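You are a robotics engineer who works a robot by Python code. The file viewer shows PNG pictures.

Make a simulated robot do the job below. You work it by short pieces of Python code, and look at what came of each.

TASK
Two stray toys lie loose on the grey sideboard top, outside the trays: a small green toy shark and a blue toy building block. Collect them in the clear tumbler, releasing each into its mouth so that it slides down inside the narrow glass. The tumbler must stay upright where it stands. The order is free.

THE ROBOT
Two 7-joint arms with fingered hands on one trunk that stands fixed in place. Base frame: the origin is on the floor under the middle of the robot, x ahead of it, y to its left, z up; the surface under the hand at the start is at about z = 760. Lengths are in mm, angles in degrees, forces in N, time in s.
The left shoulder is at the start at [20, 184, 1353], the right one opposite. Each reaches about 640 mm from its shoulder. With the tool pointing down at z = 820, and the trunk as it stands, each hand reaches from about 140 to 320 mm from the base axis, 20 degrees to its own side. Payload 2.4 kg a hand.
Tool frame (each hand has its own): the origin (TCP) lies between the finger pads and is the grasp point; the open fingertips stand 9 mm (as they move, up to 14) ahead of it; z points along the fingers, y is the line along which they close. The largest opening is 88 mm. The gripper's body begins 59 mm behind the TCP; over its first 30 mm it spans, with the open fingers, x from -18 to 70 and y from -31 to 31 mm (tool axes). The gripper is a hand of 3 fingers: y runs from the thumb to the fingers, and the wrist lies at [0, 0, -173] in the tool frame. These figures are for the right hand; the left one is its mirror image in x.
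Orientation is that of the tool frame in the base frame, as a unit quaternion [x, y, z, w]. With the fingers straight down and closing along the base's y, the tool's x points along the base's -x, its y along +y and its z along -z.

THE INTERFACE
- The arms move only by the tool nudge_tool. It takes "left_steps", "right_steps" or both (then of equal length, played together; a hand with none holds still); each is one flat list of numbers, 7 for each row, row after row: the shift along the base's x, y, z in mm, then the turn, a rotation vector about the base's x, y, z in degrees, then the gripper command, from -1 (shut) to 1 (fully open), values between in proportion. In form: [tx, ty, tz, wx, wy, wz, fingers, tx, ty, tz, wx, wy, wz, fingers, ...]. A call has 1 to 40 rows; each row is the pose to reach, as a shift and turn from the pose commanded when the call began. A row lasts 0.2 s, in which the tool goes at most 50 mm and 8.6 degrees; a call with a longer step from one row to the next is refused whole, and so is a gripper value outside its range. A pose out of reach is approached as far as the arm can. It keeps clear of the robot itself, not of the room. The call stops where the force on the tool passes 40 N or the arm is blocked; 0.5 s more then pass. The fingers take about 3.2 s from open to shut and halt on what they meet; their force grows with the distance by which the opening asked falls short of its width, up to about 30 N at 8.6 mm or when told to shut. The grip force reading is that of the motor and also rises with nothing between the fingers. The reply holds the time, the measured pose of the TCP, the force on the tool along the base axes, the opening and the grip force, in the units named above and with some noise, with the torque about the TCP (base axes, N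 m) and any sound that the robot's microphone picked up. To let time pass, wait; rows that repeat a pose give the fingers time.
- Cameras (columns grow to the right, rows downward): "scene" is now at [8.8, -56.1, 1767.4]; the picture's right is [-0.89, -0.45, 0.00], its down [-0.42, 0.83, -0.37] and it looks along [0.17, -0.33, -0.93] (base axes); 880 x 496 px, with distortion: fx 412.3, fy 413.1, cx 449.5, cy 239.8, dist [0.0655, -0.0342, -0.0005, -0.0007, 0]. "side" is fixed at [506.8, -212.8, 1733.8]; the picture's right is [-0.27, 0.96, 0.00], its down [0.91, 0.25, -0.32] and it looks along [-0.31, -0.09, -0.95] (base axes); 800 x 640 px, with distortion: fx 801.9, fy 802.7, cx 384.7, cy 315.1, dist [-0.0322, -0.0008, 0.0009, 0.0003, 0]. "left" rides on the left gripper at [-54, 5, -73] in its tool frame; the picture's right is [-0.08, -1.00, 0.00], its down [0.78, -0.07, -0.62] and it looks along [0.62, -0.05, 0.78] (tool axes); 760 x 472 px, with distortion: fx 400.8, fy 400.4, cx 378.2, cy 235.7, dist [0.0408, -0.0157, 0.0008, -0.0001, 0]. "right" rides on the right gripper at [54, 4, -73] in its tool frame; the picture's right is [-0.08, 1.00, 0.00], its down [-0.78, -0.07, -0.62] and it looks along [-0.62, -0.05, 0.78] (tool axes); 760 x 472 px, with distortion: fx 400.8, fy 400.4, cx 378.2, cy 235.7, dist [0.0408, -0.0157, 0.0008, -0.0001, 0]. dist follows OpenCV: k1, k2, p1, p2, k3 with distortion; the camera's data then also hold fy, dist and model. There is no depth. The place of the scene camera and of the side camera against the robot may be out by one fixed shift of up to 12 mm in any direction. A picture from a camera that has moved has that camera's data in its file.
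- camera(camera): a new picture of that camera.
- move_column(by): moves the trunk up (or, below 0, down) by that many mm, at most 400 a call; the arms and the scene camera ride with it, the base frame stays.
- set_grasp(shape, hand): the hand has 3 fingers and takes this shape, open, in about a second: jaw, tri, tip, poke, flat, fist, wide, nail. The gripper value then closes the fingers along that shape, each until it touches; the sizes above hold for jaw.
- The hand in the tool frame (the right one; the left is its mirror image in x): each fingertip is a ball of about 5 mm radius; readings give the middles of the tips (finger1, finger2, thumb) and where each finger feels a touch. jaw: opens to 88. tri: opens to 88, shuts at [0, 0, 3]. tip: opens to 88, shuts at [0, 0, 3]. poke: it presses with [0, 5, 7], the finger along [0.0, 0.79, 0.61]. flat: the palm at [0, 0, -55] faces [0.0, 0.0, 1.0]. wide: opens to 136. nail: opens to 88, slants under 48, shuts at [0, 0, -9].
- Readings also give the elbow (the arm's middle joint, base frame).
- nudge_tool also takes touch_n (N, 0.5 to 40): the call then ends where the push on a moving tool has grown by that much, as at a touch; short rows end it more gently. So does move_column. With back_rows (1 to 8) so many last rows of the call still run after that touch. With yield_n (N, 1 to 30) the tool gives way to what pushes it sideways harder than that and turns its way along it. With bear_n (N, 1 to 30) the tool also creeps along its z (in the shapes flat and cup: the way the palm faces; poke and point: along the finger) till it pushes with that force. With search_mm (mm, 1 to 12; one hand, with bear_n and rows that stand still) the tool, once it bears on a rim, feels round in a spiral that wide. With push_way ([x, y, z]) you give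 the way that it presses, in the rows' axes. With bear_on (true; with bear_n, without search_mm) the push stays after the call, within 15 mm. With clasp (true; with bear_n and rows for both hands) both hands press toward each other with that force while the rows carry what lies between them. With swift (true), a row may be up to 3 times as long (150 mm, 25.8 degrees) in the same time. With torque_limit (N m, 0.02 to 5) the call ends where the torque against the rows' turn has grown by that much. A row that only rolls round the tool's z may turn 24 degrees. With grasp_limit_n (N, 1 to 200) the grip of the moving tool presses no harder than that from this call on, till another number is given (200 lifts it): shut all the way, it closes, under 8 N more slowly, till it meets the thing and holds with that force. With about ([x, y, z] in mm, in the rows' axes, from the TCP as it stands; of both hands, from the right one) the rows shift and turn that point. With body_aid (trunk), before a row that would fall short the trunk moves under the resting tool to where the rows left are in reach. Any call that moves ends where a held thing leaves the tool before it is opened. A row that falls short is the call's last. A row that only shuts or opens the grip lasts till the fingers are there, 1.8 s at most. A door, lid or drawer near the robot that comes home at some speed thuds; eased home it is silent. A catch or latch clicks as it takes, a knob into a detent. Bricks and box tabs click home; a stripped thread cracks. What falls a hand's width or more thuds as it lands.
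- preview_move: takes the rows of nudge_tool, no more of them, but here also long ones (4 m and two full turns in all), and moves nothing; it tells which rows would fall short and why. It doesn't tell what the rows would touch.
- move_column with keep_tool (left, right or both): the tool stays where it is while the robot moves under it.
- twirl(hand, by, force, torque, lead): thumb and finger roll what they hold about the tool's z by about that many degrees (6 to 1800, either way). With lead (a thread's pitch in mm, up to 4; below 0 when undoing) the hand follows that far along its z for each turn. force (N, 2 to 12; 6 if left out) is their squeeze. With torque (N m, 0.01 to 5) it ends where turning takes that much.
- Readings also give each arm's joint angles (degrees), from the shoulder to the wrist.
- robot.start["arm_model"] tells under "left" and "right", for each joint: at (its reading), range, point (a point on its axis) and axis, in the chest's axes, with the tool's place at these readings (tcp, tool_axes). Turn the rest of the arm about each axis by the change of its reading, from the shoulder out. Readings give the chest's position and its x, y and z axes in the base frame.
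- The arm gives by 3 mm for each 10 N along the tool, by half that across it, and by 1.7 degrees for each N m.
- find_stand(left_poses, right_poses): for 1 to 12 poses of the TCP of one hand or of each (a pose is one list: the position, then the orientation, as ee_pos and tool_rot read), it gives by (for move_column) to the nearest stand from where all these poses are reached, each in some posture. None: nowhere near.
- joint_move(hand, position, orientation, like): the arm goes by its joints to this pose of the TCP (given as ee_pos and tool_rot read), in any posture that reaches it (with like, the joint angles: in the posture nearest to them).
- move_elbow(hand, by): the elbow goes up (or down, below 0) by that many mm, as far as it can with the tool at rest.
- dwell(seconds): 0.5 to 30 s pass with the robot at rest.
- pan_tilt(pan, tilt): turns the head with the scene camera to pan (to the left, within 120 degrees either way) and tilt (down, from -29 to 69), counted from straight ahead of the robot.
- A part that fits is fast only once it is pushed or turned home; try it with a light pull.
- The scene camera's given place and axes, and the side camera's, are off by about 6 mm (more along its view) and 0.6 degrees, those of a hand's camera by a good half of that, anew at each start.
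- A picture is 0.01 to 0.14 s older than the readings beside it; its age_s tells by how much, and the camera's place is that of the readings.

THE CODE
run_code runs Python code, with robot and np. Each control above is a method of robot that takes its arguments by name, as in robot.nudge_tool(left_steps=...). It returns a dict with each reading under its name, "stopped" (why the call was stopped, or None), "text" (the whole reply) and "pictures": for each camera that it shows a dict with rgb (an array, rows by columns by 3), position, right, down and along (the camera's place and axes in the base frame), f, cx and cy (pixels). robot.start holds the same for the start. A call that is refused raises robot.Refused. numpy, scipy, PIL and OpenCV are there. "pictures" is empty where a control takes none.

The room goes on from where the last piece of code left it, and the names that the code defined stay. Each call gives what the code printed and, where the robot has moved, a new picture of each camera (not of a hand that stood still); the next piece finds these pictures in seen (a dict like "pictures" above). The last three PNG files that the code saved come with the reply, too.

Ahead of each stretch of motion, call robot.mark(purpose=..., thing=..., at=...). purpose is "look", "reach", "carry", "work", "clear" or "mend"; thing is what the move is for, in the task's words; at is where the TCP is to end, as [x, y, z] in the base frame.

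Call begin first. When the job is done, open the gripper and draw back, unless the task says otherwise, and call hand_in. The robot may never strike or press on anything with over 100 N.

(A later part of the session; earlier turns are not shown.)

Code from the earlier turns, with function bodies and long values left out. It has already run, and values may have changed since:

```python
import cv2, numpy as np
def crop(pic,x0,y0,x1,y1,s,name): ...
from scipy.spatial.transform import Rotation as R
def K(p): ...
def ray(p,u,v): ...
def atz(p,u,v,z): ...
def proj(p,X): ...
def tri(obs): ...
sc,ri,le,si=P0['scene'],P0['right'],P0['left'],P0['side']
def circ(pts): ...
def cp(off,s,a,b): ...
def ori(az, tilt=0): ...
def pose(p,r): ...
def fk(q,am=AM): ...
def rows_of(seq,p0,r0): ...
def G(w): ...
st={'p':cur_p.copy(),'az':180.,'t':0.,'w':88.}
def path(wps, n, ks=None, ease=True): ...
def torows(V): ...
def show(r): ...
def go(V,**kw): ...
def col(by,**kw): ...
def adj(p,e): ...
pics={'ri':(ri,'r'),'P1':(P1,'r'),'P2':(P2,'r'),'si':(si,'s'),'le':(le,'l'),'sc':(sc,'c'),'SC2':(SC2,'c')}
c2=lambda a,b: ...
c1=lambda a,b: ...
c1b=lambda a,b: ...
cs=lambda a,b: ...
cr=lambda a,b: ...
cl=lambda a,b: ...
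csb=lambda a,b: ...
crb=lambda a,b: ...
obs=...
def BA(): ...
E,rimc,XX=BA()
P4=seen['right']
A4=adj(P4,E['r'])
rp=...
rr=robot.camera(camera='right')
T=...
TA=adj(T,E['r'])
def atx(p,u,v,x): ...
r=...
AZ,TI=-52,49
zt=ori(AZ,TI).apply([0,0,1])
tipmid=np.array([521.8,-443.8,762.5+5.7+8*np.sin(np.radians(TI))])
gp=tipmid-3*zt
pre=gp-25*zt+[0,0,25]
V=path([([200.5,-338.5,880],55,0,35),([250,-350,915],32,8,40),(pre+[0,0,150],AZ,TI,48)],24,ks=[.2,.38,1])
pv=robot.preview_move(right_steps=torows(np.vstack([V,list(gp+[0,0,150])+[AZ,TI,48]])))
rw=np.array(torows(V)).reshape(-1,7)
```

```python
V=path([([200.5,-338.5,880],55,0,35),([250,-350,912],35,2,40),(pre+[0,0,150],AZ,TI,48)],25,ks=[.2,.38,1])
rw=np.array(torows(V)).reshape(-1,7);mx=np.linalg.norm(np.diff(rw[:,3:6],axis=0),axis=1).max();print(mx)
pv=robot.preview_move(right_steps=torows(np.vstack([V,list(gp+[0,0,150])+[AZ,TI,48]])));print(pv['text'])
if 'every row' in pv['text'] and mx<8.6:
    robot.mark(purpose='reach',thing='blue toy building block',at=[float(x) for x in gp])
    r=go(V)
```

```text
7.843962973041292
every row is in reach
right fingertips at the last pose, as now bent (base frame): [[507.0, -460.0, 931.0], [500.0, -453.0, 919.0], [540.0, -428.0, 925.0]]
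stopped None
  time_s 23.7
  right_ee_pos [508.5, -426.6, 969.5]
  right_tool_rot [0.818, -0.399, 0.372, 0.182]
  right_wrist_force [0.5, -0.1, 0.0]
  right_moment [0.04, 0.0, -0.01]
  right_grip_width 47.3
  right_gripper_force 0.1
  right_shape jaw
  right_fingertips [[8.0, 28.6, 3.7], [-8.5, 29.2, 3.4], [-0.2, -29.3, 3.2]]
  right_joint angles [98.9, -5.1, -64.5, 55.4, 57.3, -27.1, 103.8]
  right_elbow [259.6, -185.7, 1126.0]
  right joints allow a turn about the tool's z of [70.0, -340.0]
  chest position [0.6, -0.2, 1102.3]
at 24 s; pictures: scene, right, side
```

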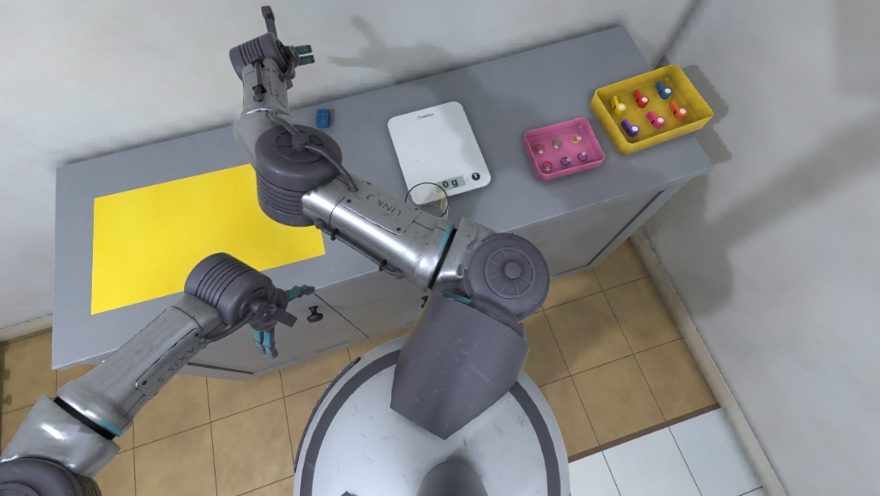

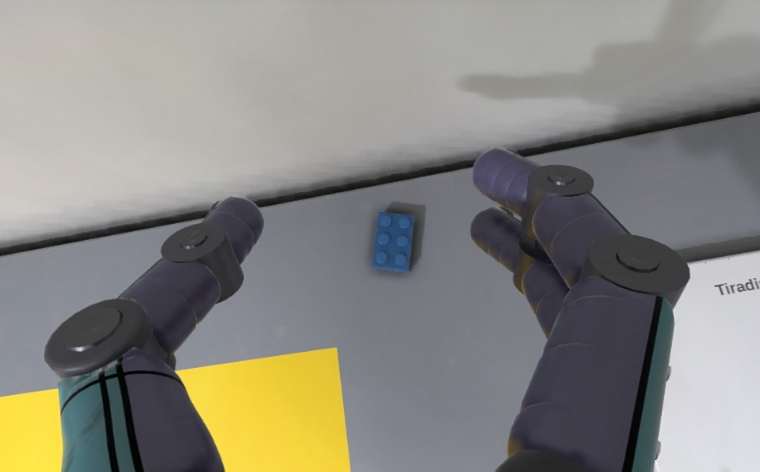

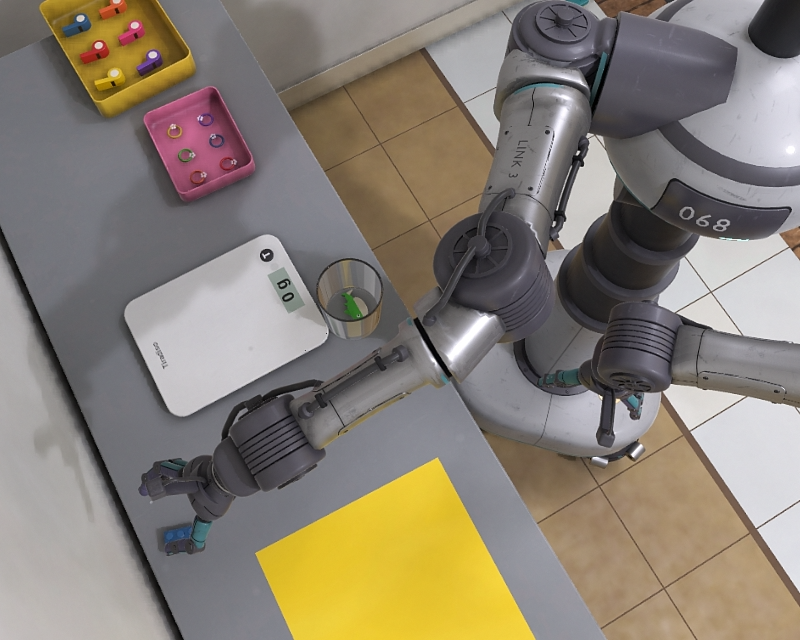

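```python
P5=seen['right'];SI5=seen['side']
r=col(-150)
P6=robot.camera(camera='right')['pictures']['right']
crop(P5,355,195,435,285,10,'a.png')
```

```text
stopped None
  time_s 26.4
  right_ee_pos [508.7, -426.9, 819.5]
  right_tool_rot [0.819, -0.398, 0.372, 0.181]
  right_wrist_force [0.9, -0.9, -0.1]
  right_moment [0.01, -0.01, -0.01]
  right_grip_width 47.3
  right_gripper_force 0.0
  right_shape jaw
  right_fingertips [[8.0, 28.6, 3.7], [-8.5, 29.2, 3.4], [-0.2, -29.3, 3.2]]
  right_joint angles [98.6, -5.2, -65.3, 55.5, 58.7, -27.5, 103.0]
  right_elbow [259.6, -186.1, 976.9]
  chest position [0.1, -0.4, 952.4]
at 26 s; pictures: scene, right, left, side, a.png
```

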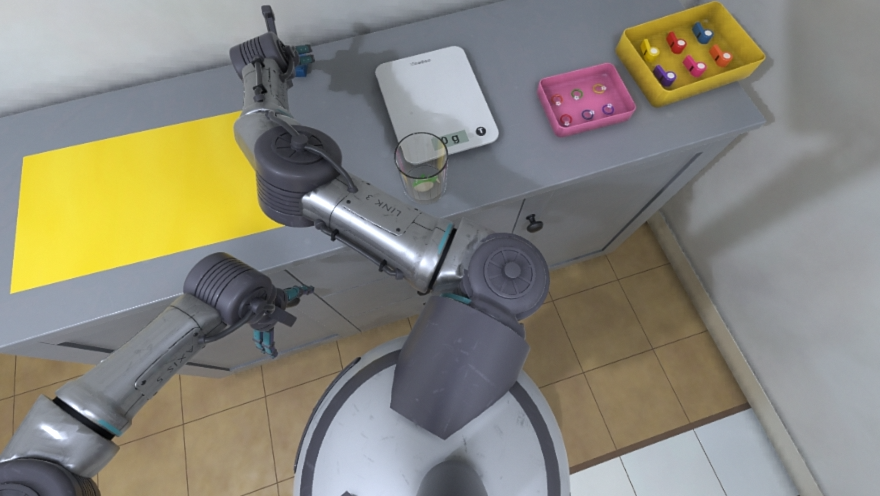

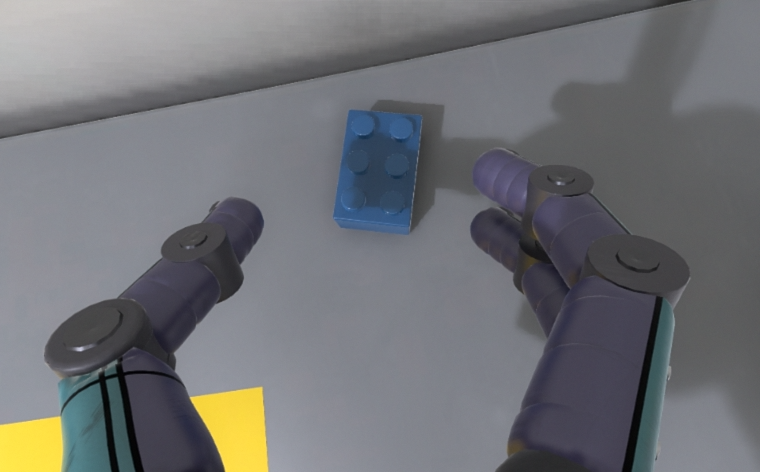

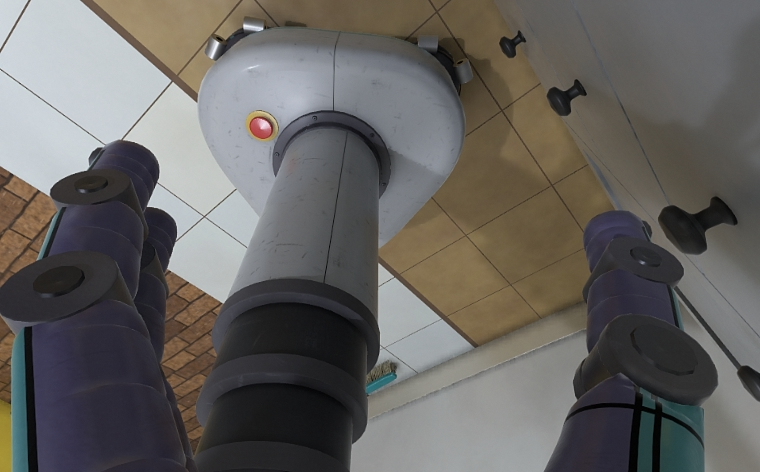

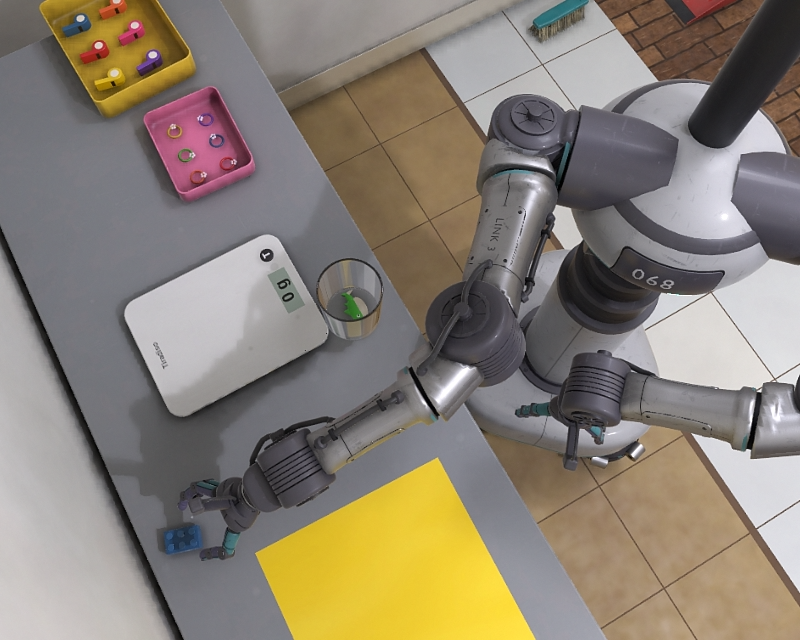

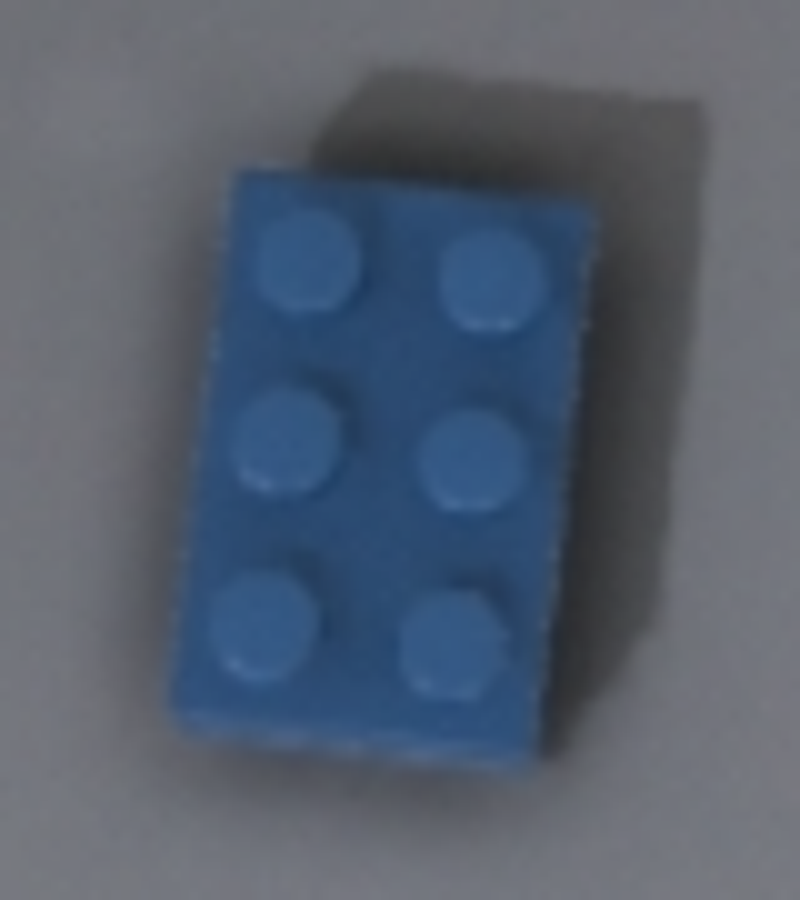

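```python
c5=lambda a,b:cp((355,195),10,a,b)
pics['P5']=(P5,'r');pics['P6']=(P6,'r')
for n,a,b in [('s1',(452,645),(392.5,201.5)),('s2',(472,461),(397,164)),('s3',(492,280),(401.5,127.5)),('s4',(263,626),(352,198)),('s5',(287,441),(357.5,161)),('s6',(308,261),(363,124))]:
    obs[n]['P5']=c5(*a);obs[n]['P6']=b
obs['paperA']['P5']=(337,347.5);obs['paperA']['P6']=(262,386.5)
obs['bb1']['P6']=(409,234);obs['bb2']['P6']=(340,227.5)
obs['bt1']['P6']=(411,224.5);obs['bt2']['P6']=(333,217.5)
E,rimc,XX=BA()
bc=np.mean([XX['s%d'%i] for i in range(1,7)],0);print(bc)
crop(P6,315,90,455,250,6,'a.png')
```

```text
rms 0.4394729968806721
{'r': array([ 1.96,  1.43,  0.09,  0.21, -0.27, -0.  ]), 'l': array([ 1.18, -0.3 ,  8.25, -0.02, -0.25, -0.12]), 's': array([-0.09,  3.33, -3.85,  0.  ,  0.07, -0.19]), 'c': array([-1.29, -3.08, -6.09,  0.21, -0.13, -0.28])}
rim [ 200.7 -337.5  852.9   38.7]
paperA [ 515.8 -365.5  762. ]
paperB [ 350.7 -187.7  762. ]
paperC [823.8 -78.5 762.2]
eye [ 313.6 -306.9  775. ]
tail1 [ 303.7 -342.2  772.2]
tail2 [ 319.1 -343.1  771.6]
dorsal [ 327.  -321.8  769.8]
fin2 [ 322.3 -330.2  770.9]
T [ 160.5 -467.   779.6]
disp1 [ 228.8 -414.6  781.3]
disp2 [ 186.7 -457.3  779.7]
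s1 [ 512.8 -441.9  779.4]
s2 [ 519.  -453.4  779.1]
s3 [ 525.1 -465.   779. ]
s4 [ 524.4 -435.4  779.9]
s5 [ 530.6 -447.   779.3]
s6 [ 536.7 -458.8  779.1]
bb1 [ 503.8 -438.5  764. ]
bb2 [ 526.2 -426.4  763.4]
bt1 [ 503.8 -439.2  777.3]
bt2 [ 526.6 -426.7  777. ]
[ 524.76258826 -450.24416847  779.28158297]
at 26 s; pictures: a.png
```

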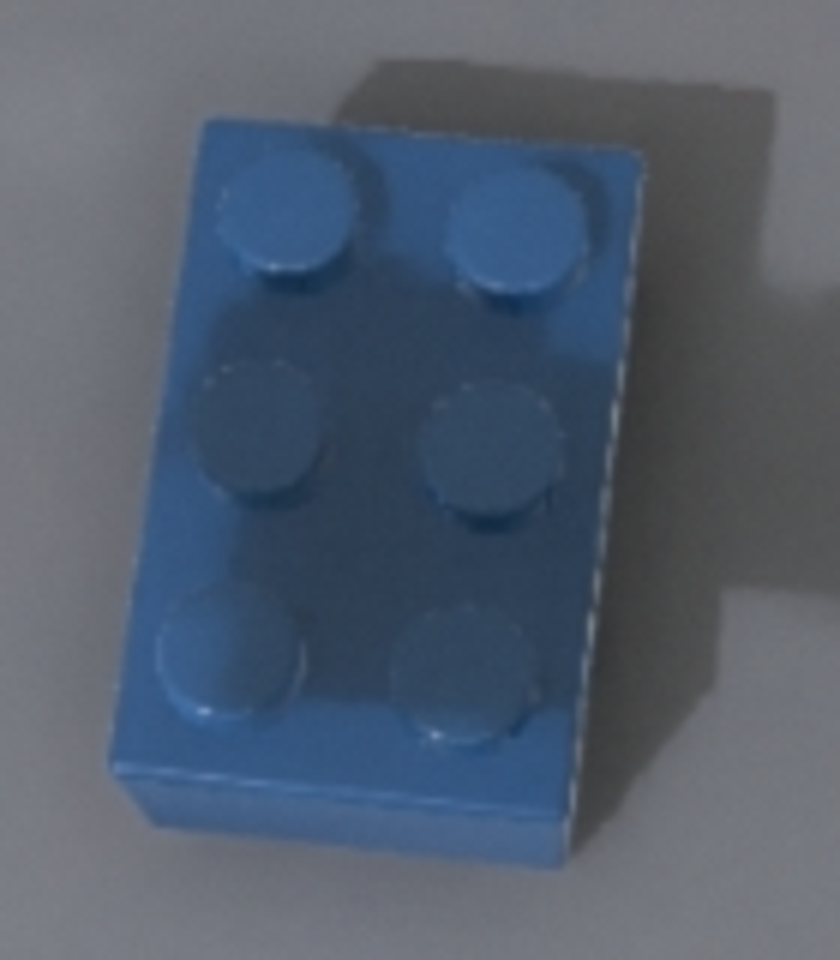

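```python
AZ,TI=-53,48
zt=ori(AZ,TI).apply([0,0,1])
gp=np.array([521.8,-444.5,0])-3*zt;gp[2]=774.5
V=path([(gp+[0,0,10]-3*zt,AZ,TI,44),(gp,AZ,TI,40)],8,ks=[.7,1],ease=False)
pv=robot.preview_move(right_steps=torows(V));print(pv['text'],gp)
if 'every row' in pv['text']:
    robot.mark(purpose='reach',thing='blue toy building block',at=[float(x) for x in gp])
    r=go(V,touch_n=3)
    print((np.array(r['right_ee_pos'])+R.from_quat(r['right_tool_rot']).apply(r['right_fingertips'])).round(1))
```

```text
every row is in reach
right fingertips at the last pose, as now bent (base frame): [[501.0, -466.0, 779.0], [495.0, -457.0, 767.0], [545.0, -426.0, 773.0]] [ 520.45829284 -442.71949446  774.5       ]
stopped None
  time_s 28.8
  right_ee_pos [522.3, -442.5, 774.1]
  right_tool_rot [0.817, -0.406, 0.366, 0.182]
  right_wrist_force [0.2, -0.2, 0.7]
  right_moment [0.0, -0.01, 0.02]
  right_grip_width 39.5
  right_gripper_force 0.0
  right_shape jaw
  right_fingertips [[7.1, 24.5, 3.6], [-8.0, 25.4, 3.7], [0.2, -26.8, 3.1]]
  right_joint angles [87.2, 4.1, -71.7, 34.6, 55.0, -32.0, 118.8]
  right_elbow [254.0, -227.2, 930.4]
  right joints allow a turn about the tool's z of [50.0, -320.0]
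  chest position [0.1, -0.4, 952.4]
[[ 507.2 -463.2  777. ]
 [ 500.5 -455.8  765.7]
 [ 545.1 -428.3  772.2]]
at 29 s; pictures: scene, right, side
```

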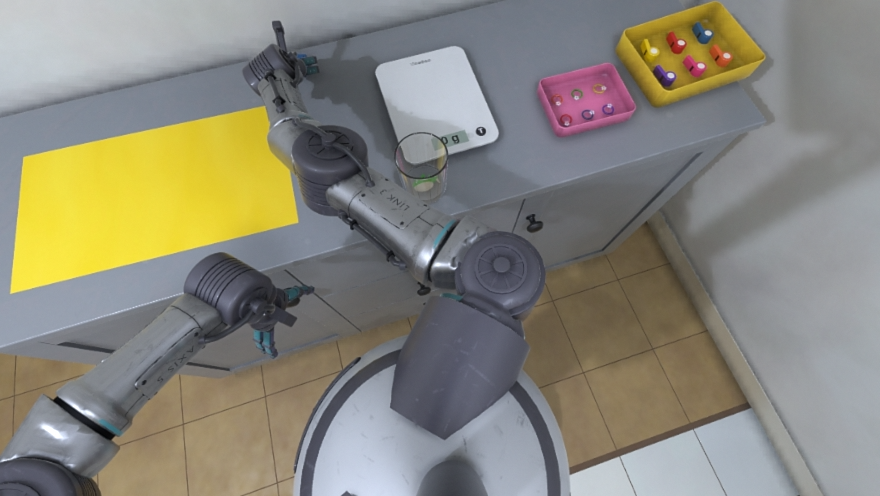

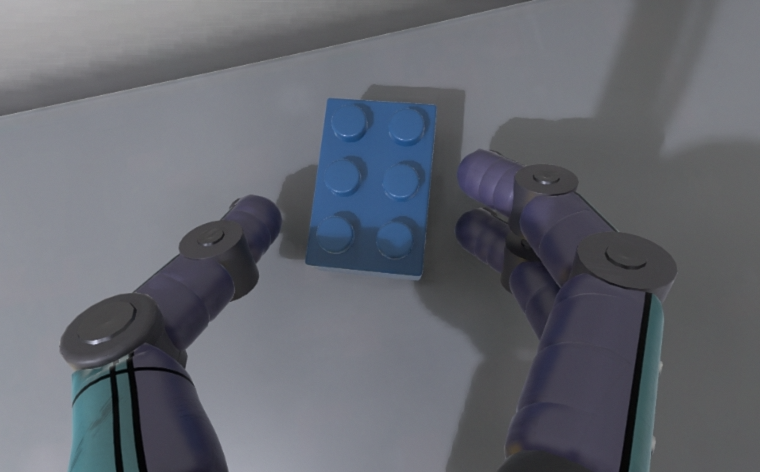

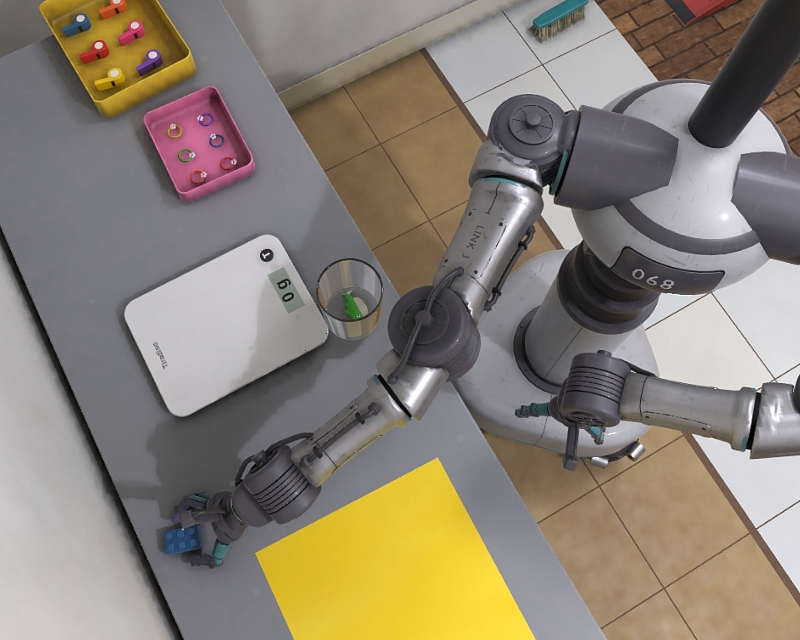

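```python
P7=seen['right']
v=list(st['p'])+[st['az'],st['t'],0]
r=go(np.array([v,v]),grasp_limit_n=8)
```

```text
stopped None
  time_s 30.5
  right_ee_pos [522.2, -442.6, 773.9]
  right_tool_rot [0.817, -0.406, 0.366, 0.182]
  right_wrist_force [-0.4, 0.3, -0.5]
  right_mean force [0.09, -0.14, 0.13]
  right_moment [0.01, 0.0, 0.0]
  right_grip_width 22.7
  right_gripper_force 7.4
  right_shape jaw
  right_fingertips [[8.1, 16.6, 2.9], [-8.1, 16.2, 3.4], [0.6, -16.1, 2.0]]
  right_touch [[7.0, 14.4, 3.7], [-6.8, 13.0, 4.3], [-0.6, -12.9, 1.6]]
  right_joint angles [87.2, 4.2, -71.8, 34.6, 55.0, -32.0, 118.8]
  right_elbow [254.0, -227.2, 930.4]
  right joints allow a turn about the tool's z of [50.0, -320.0]
  chest position [0.1, -0.4, 952.4]
at 31 s; pictures: scene, right, side
```

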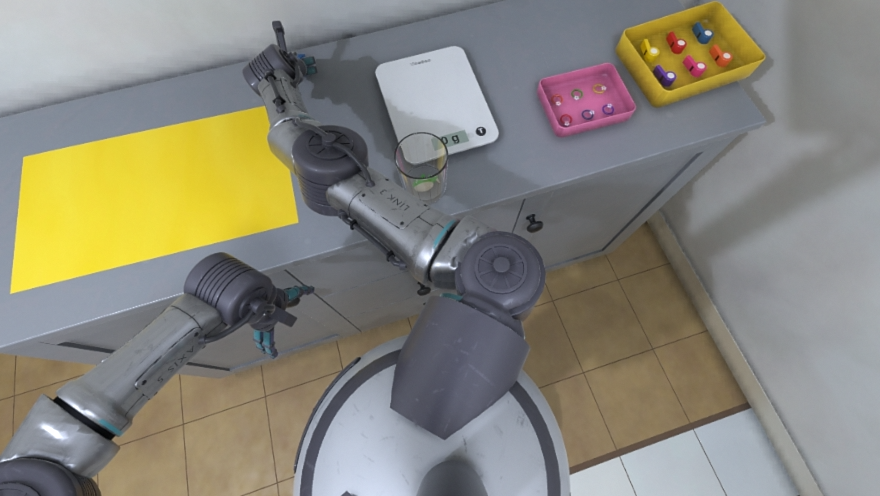

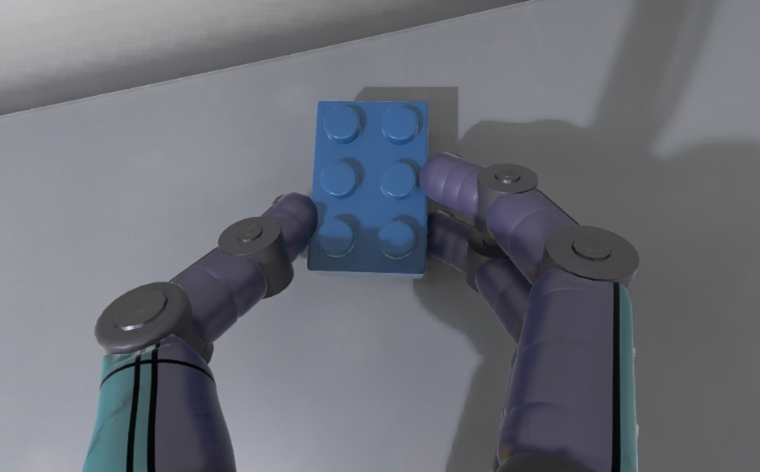

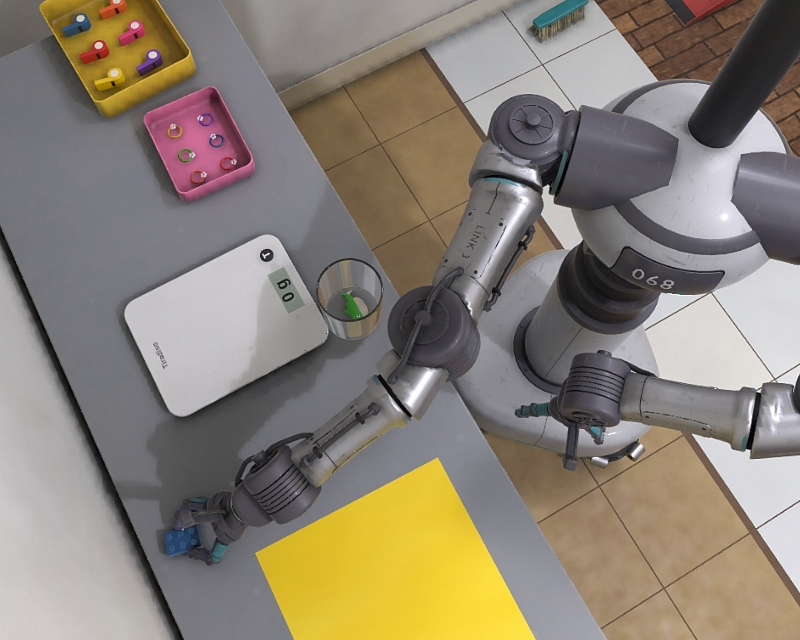

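```python
robot.mark(purpose='carry',thing='blue toy building block',at=[202,-340,853])
r=col(150)
# tumbler's present place from the side camera
def rimfit(pic,e,c0,z=852.9):
    A=adj(pic,e);g=cv2.GaussianBlur(pic['rgb'].astype(np.float32).mean(2),(0,0),0.8)
    from scipy.ndimage import map_coordinates
    from scipy.optimize import minimize
    th=np.linspace(0,2*np.pi,120,endpoint=False)
    def f(c):
        uv=proj(A,np.c_[c[0]+38.7*np.cos(th),c[1]+38.7*np.sin(th),np.full(120,z)]);return map_coordinates(g,[uv[:,1],uv[:,0]],order=1).mean()
    best=min(((f((c0[0]+a,c0[1]+b)),c0[0]+a,c0[1]+b) for a in range(-6,7) for b in range(-6,7)))
    return minimize(f,best[1:],method='Nelder-Mead',options={'initial_simplex':np.array(best[1:])+np.array([[0,0],[.5,0],[0,.5]])}).x.round(1)
print(rimfit(si,E['s'],(201,-337)),rimfit(SI5,E['s'],(201,-337)))
for az in (-53,-30,0):
    V=path([([330,-385,925],(az-53)/2,15,0),([202,-340,900],az,0,0)],16,ks=[.55,1])
    print(az,robot.preview_move(right_steps=torows(np.vstack([V,[202,-340,852,az,0,0]])))['text'])
```

```text
stopped None
  time_s 32.9
  right_ee_pos [522.6, -442.5, 923.4]
  right_tool_rot [0.817, -0.407, 0.365, 0.183]
  right_wrist_force [-0.5, -0.3, 0.1]
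  right_moment [0.01, 0.01, -0.01]
  right_grip_width 22.7
  right_gripper_force 7.7
  right_shape jaw
  right_fingertips [[8.1, 16.6, 2.9], [-8.1, 16.2, 3.4], [0.6, -16.1, 2.0]]
  right_touch [[7.1, 13.5, 3.4], [-6.5, 13.3, 3.3], [0.4, -13.2, 1.6]]
  right_joint angles [87.0, 4.4, -72.0, 34.0, 54.8, -32.4, 119.2]
  right_elbow [257.5, -226.6, 1080.7]
  chest position [0.9, 0.3, 1102.1]
[ 201.3 -337.9] [ 202.7 -340. ]
-53 every row is in reach
right fingertips at the last pose, as now bent (base frame): [[194.0, -356.0, 850.0], [185.0, -343.0, 850.0], [215.0, -330.0, 851.0]]
-30 every row is in reach
right fingertips at the last pose, as now bent (base frame): [[201.0, -358.0, 850.0], [188.0, -349.0, 850.0], [211.0, -325.0, 851.0]]
0 every row is in reach
right fingertips at the last pose, as now bent (base frame): [[211.0, -356.0, 850.0], [195.0, -355.0, 850.0], [203.0, -323.0, 851.0]]
at 33 s; pictures: scene, right, left, side
```

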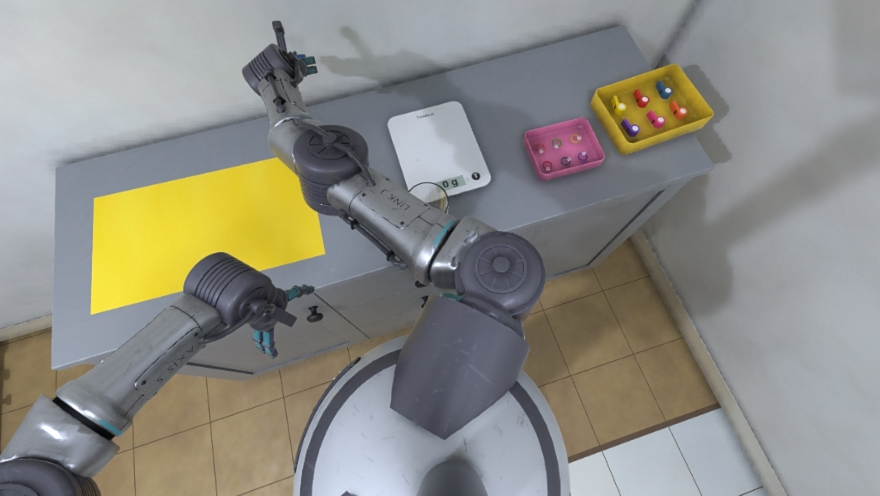

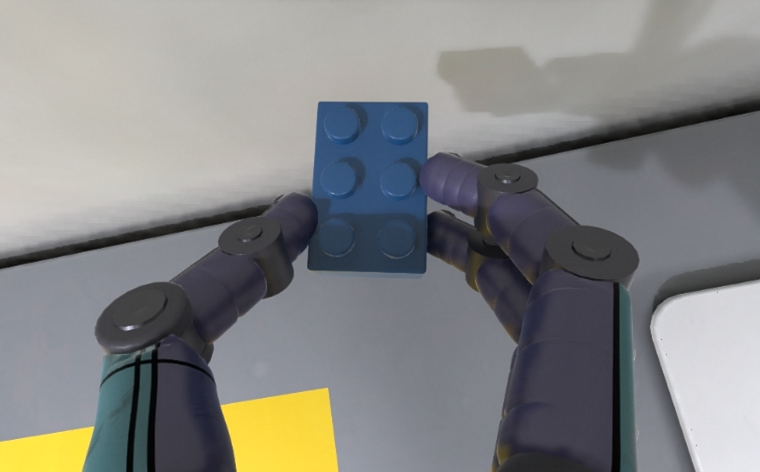

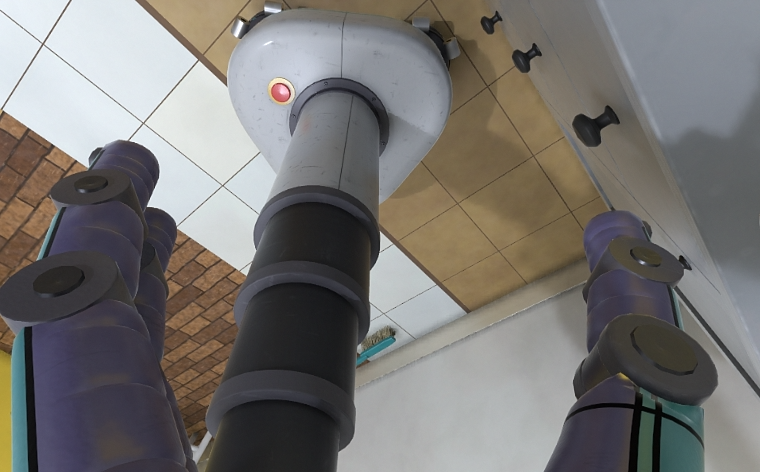

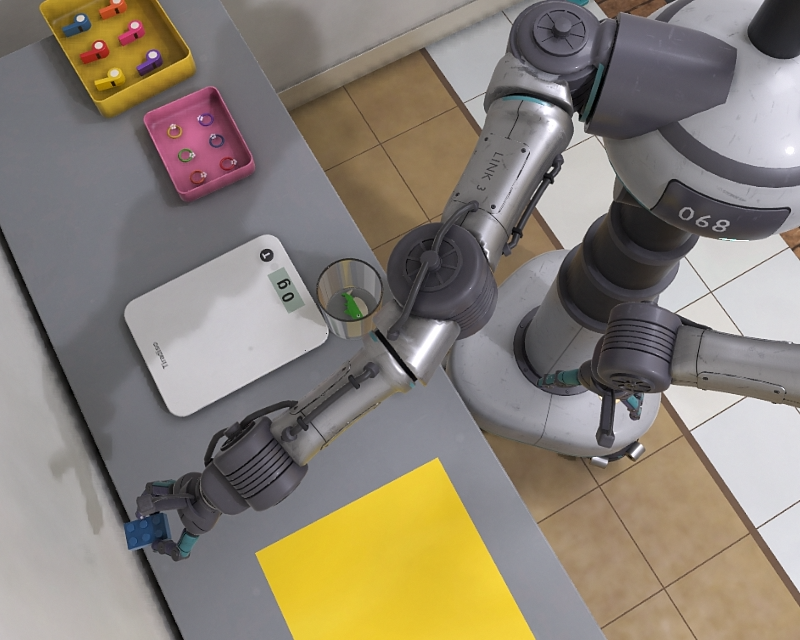

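```python
V=path([([330,-385,925],-50,12,0),([202,-340,900],-45,0,0)],17,ks=[.55,1])
pv=robot.preview_move(right_steps=torows(np.vstack([V,[202,-340,852,-45,0,0]])));print(pv['text'])
if 'every row' in pv['text']: r=go(V)
```

```text
every row is in reach
right fingertips at the last pose, as now bent (base frame): [[196.0, -357.0, 850.0], [186.0, -345.0, 850.0], [214.0, -328.0, 851.0]]
stopped None
  time_s 36.8
  right_ee_pos [203.8, -336.9, 898.8]
  right_tool_rot [0.924, -0.382, -0.001, 0.003]
  right_wrist_force [0.6, -0.1, -0.5]
  right_moment [0.0, 0.0, 0.02]
  right_grip_width 21.4
  right_gripper_force 8.0
  right_shape jaw
  right_fingertips [[8.1, 16.6, 2.9], [-8.1, 16.2, 3.4], [0.3, -17.3, 3.2]]
  right_touch [[6.8, 14.0, 4.0], [-6.9, 11.9, 4.3], [0.1, -12.4, 2.4]]
  right_joint angles [137.1, 4.9, -42.8, 130.5, 63.5, -27.3, 37.7]
  right_elbow [195.7, -223.5, 1263.3]
  right joints allow a turn about the tool's z of [140.0, -330.0]
  chest position [1.3, 0.0, 1102.2]
at 37 s; pictures: scene, right, side
```

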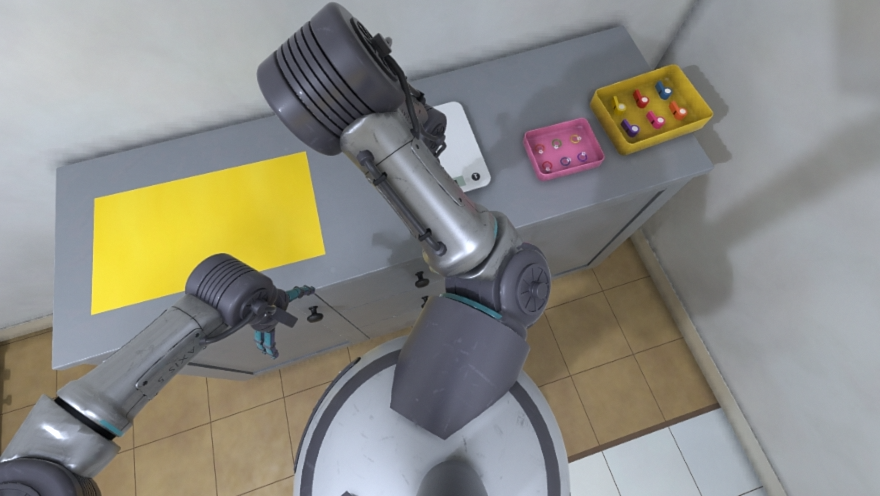

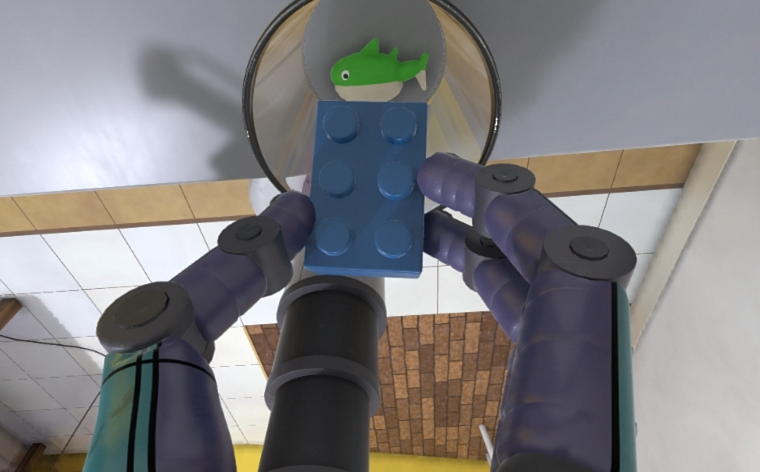

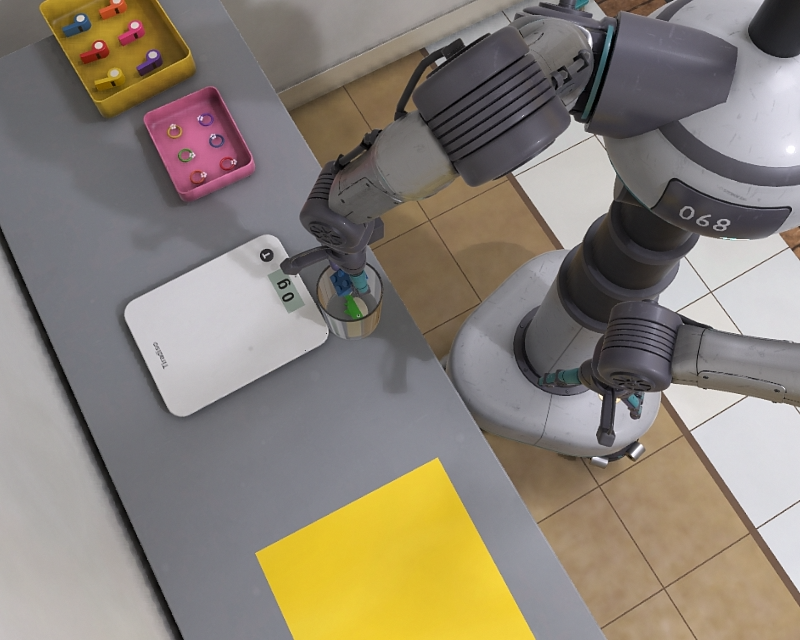

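```python
P8=seen['right'];A8=adj(P8,E['r'])
rp=[(300,3),(265,35),(249,75),(248,120),(260,160),(280,188),(448,5),(480,45),(496,90),(495,125),(484,158)]
c,rad,sd=circ([atz(A8,u,v,853) for u,v in rp]);print(c,rad,sd)
if np.linalg.norm(c-[202.5,-339.5])<3:
    robot.mark(purpose='carry',thing='blue toy building block',at=[202,-339,852])
    r=go(path([([201.5,-340,852],-45,0,0)],6,ease=False),touch_n=3)
    if not r['stopped']:
        robot.mark(purpose='clear',thing='blue toy building block',at=[202,-339,852])
        v=list(st['p'])+[st['az'],st['t'],33]
        r=go(np.array([v,v]))
    print([l for l in r['text'].split('\n') if not l.startswith(('left','right'))])
```

```text
[ 203.6 -339.4] 38.7 0.23
stopped None
  time_s 39.2
  right_ee_pos [200.8, -339.0, 850.7]
  right_tool_rot [0.924, -0.382, 0.002, 0.0]
  right_wrist_force [0.2, -0.5, -0.7]
  right_moment [-0.02, 0.01, 0.02]
  right_grip_width 21.4
  right_gripper_force 8.0
  right_shape jaw
  right_fingertips [[8.1, 16.6, 2.9], [-8.1, 16.2, 3.4], [0.3, -17.3, 3.2]]
  right_touch [[6.9, 14.1, 4.5], [-6.5, 11.2, 4.2], [0.3, -12.6, 2.8]]
  right_joint angles [134.0, 20.2, -33.2, 127.9, 72.6, -11.8, 25.9]
  right_elbow [192.0, -279.7, 1241.6]
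  right joints allow a turn about the tool's z of [150.0, -340.0]
  chest position [1.4, 0.0, 1102.2]
stopped None
  time_s 40.5
  right_ee_pos [200.7, -339.0, 850.7]
  right_tool_rot [0.924, -0.382, 0.002, 0.0]
  right_wrist_force [-0.1, 0.2, 0.3]
  right_mean force [-0.17, -0.03, -0.05]
  right_moment [-0.02, 0.04, 0.03]
  right_grip_width 31.9
  right_gripper_force 0.1
  right_shape jaw
  right_fingertips [[8.0, 21.5, 4.1], [-8.0, 22.5, 4.1], [0.2, -22.6, 2.7]]
  right_joint angles [134.0, 20.2, -33.3, 127.9, 72.5, -11.8, 25.9]
  right_elbow [192.0, -279.7, 1241.6]
  right joints allow a turn about the tool's z of [150.0, -340.0]
  chest position [1.4, 0.0, 1102.2]
['time_s: 40.5', 'trunk travel left (down, up): [-316.0, 514.0]', 'chest position: [1.4, 0.0, 1102.2]', 'chest axes: [[1.0, 0.0, -0.0003], [0.0, 1.0, 0.0001], [0.0003, -0.0001, 1.0]]', 'head pan, tilt: [-63.1, 68.5]']
at 41 s; pictures: scene, right, side
```

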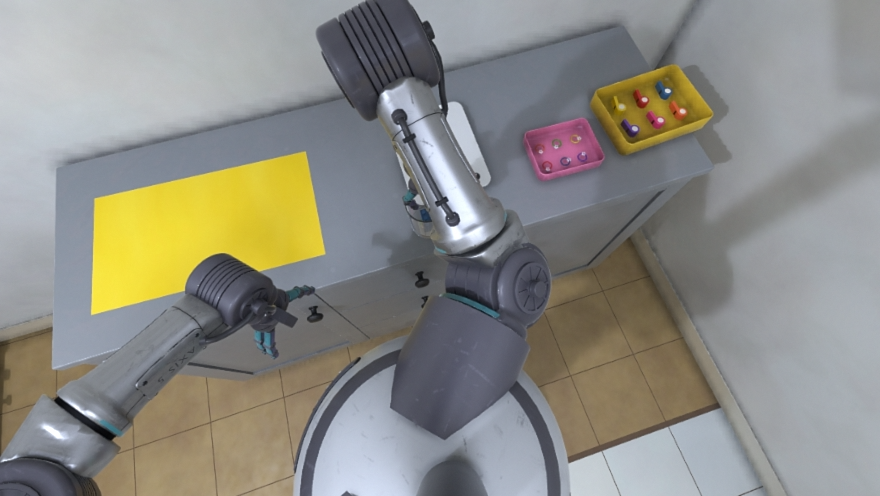

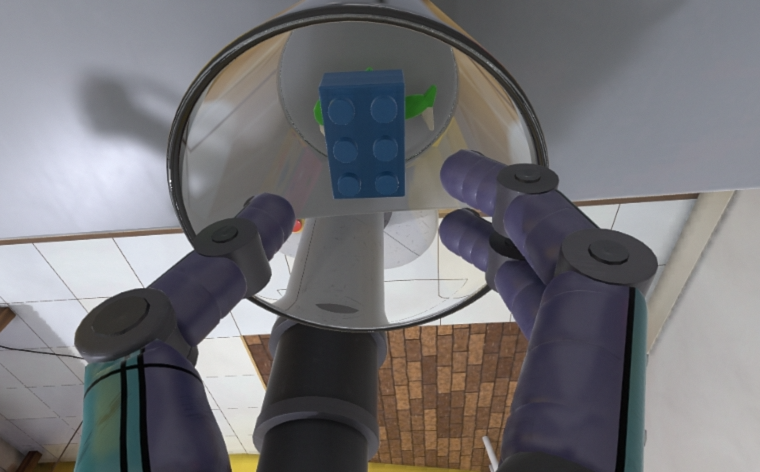

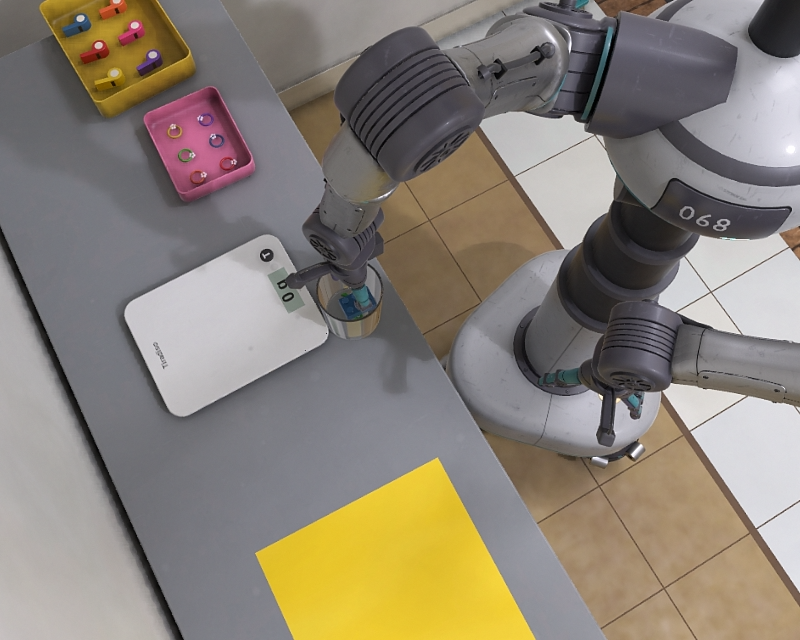

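```python
V=path([([201.5,-340,890],-45,0,33),([215,-335,965],-45,0,88)],12,ks=[.3,1])
pv=robot.preview_move(right_steps=torows(V));print(pv['text'])
if 'every row' in pv['text']:
    robot.mark(purpose='clear',thing='clear tumbler',at=[215,-335,965])
    r=go(V)
SIe=robot.camera(camera='side')['pictures']['side']
print(rimfit(SIe,E['s'],(201,-337)))
crop(SIe,290,230,410,360,6,'a.png')
```

```text
every row is in reach
right fingertips at the last pose, as now bent (base frame): [[206.0, -356.0, 962.0], [194.0, -344.0, 962.0], [232.0, -318.0, 963.0]]
stopped None
  time_s 43.4
  right_ee_pos [215.2, -335.2, 965.2]
  right_tool_rot [0.924, -0.382, 0.002, 0.0]
  right_wrist_force [0.1, 0.1, -0.4]
  right_moment [-0.01, 0.02, -0.01]
  right_grip_width 70.7
  right_gripper_force 0.0
  right_shape jaw
  right_fingertips [[7.7, 42.9, 4.1], [-8.4, 41.2, 3.7], [0.2, -43.3, 3.0]]
  right_joint angles [143.1, -8.5, -51.8, 128.3, 50.8, -44.8, 50.9]
  right_elbow [176.9, -170.3, 1287.6]
  right joints allow a turn about the tool's z of [140.0, -290.0]
  chest position [1.4, -0.1, 1102.2]
[ 202.6 -340. ]
at 43 s; pictures: scene, right, side, a.png
```

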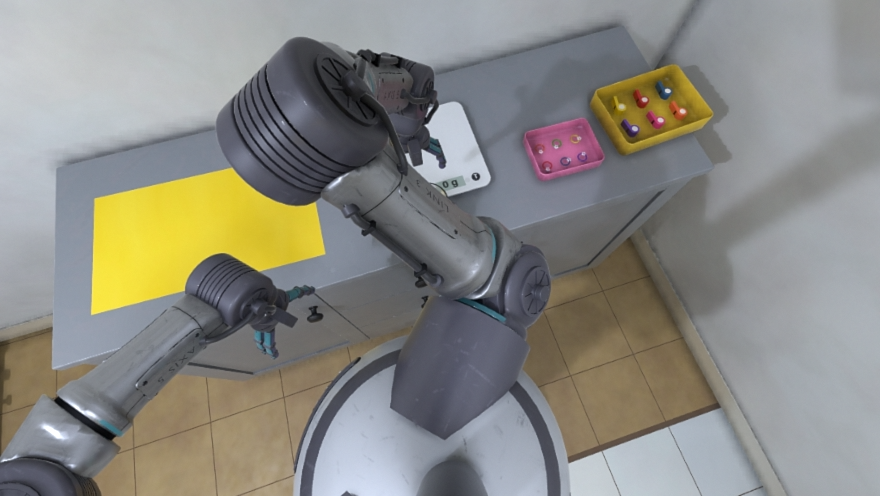

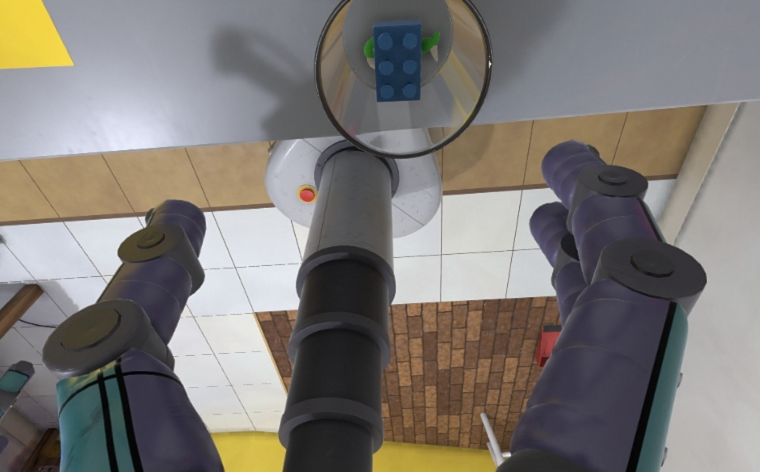

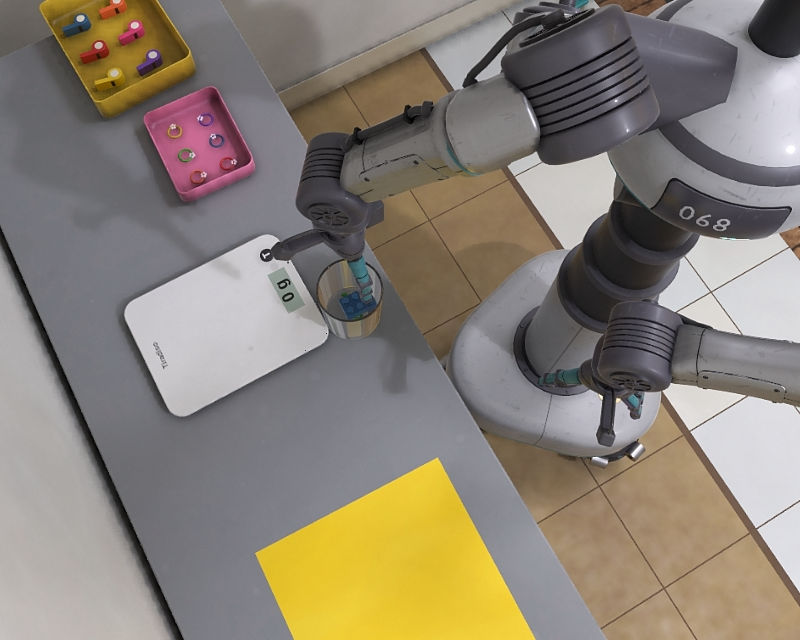

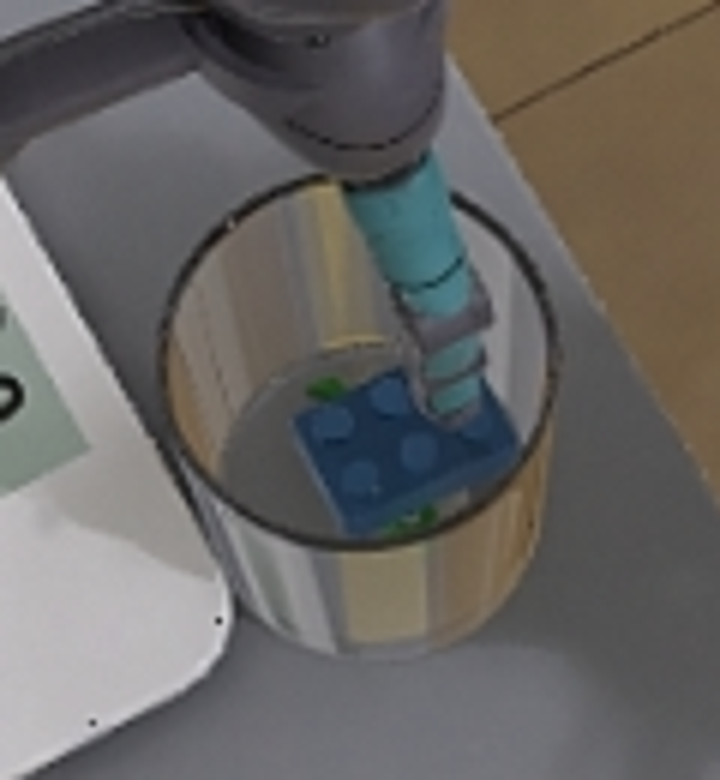

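Request:
hand_in()

```text
Handed in.
```

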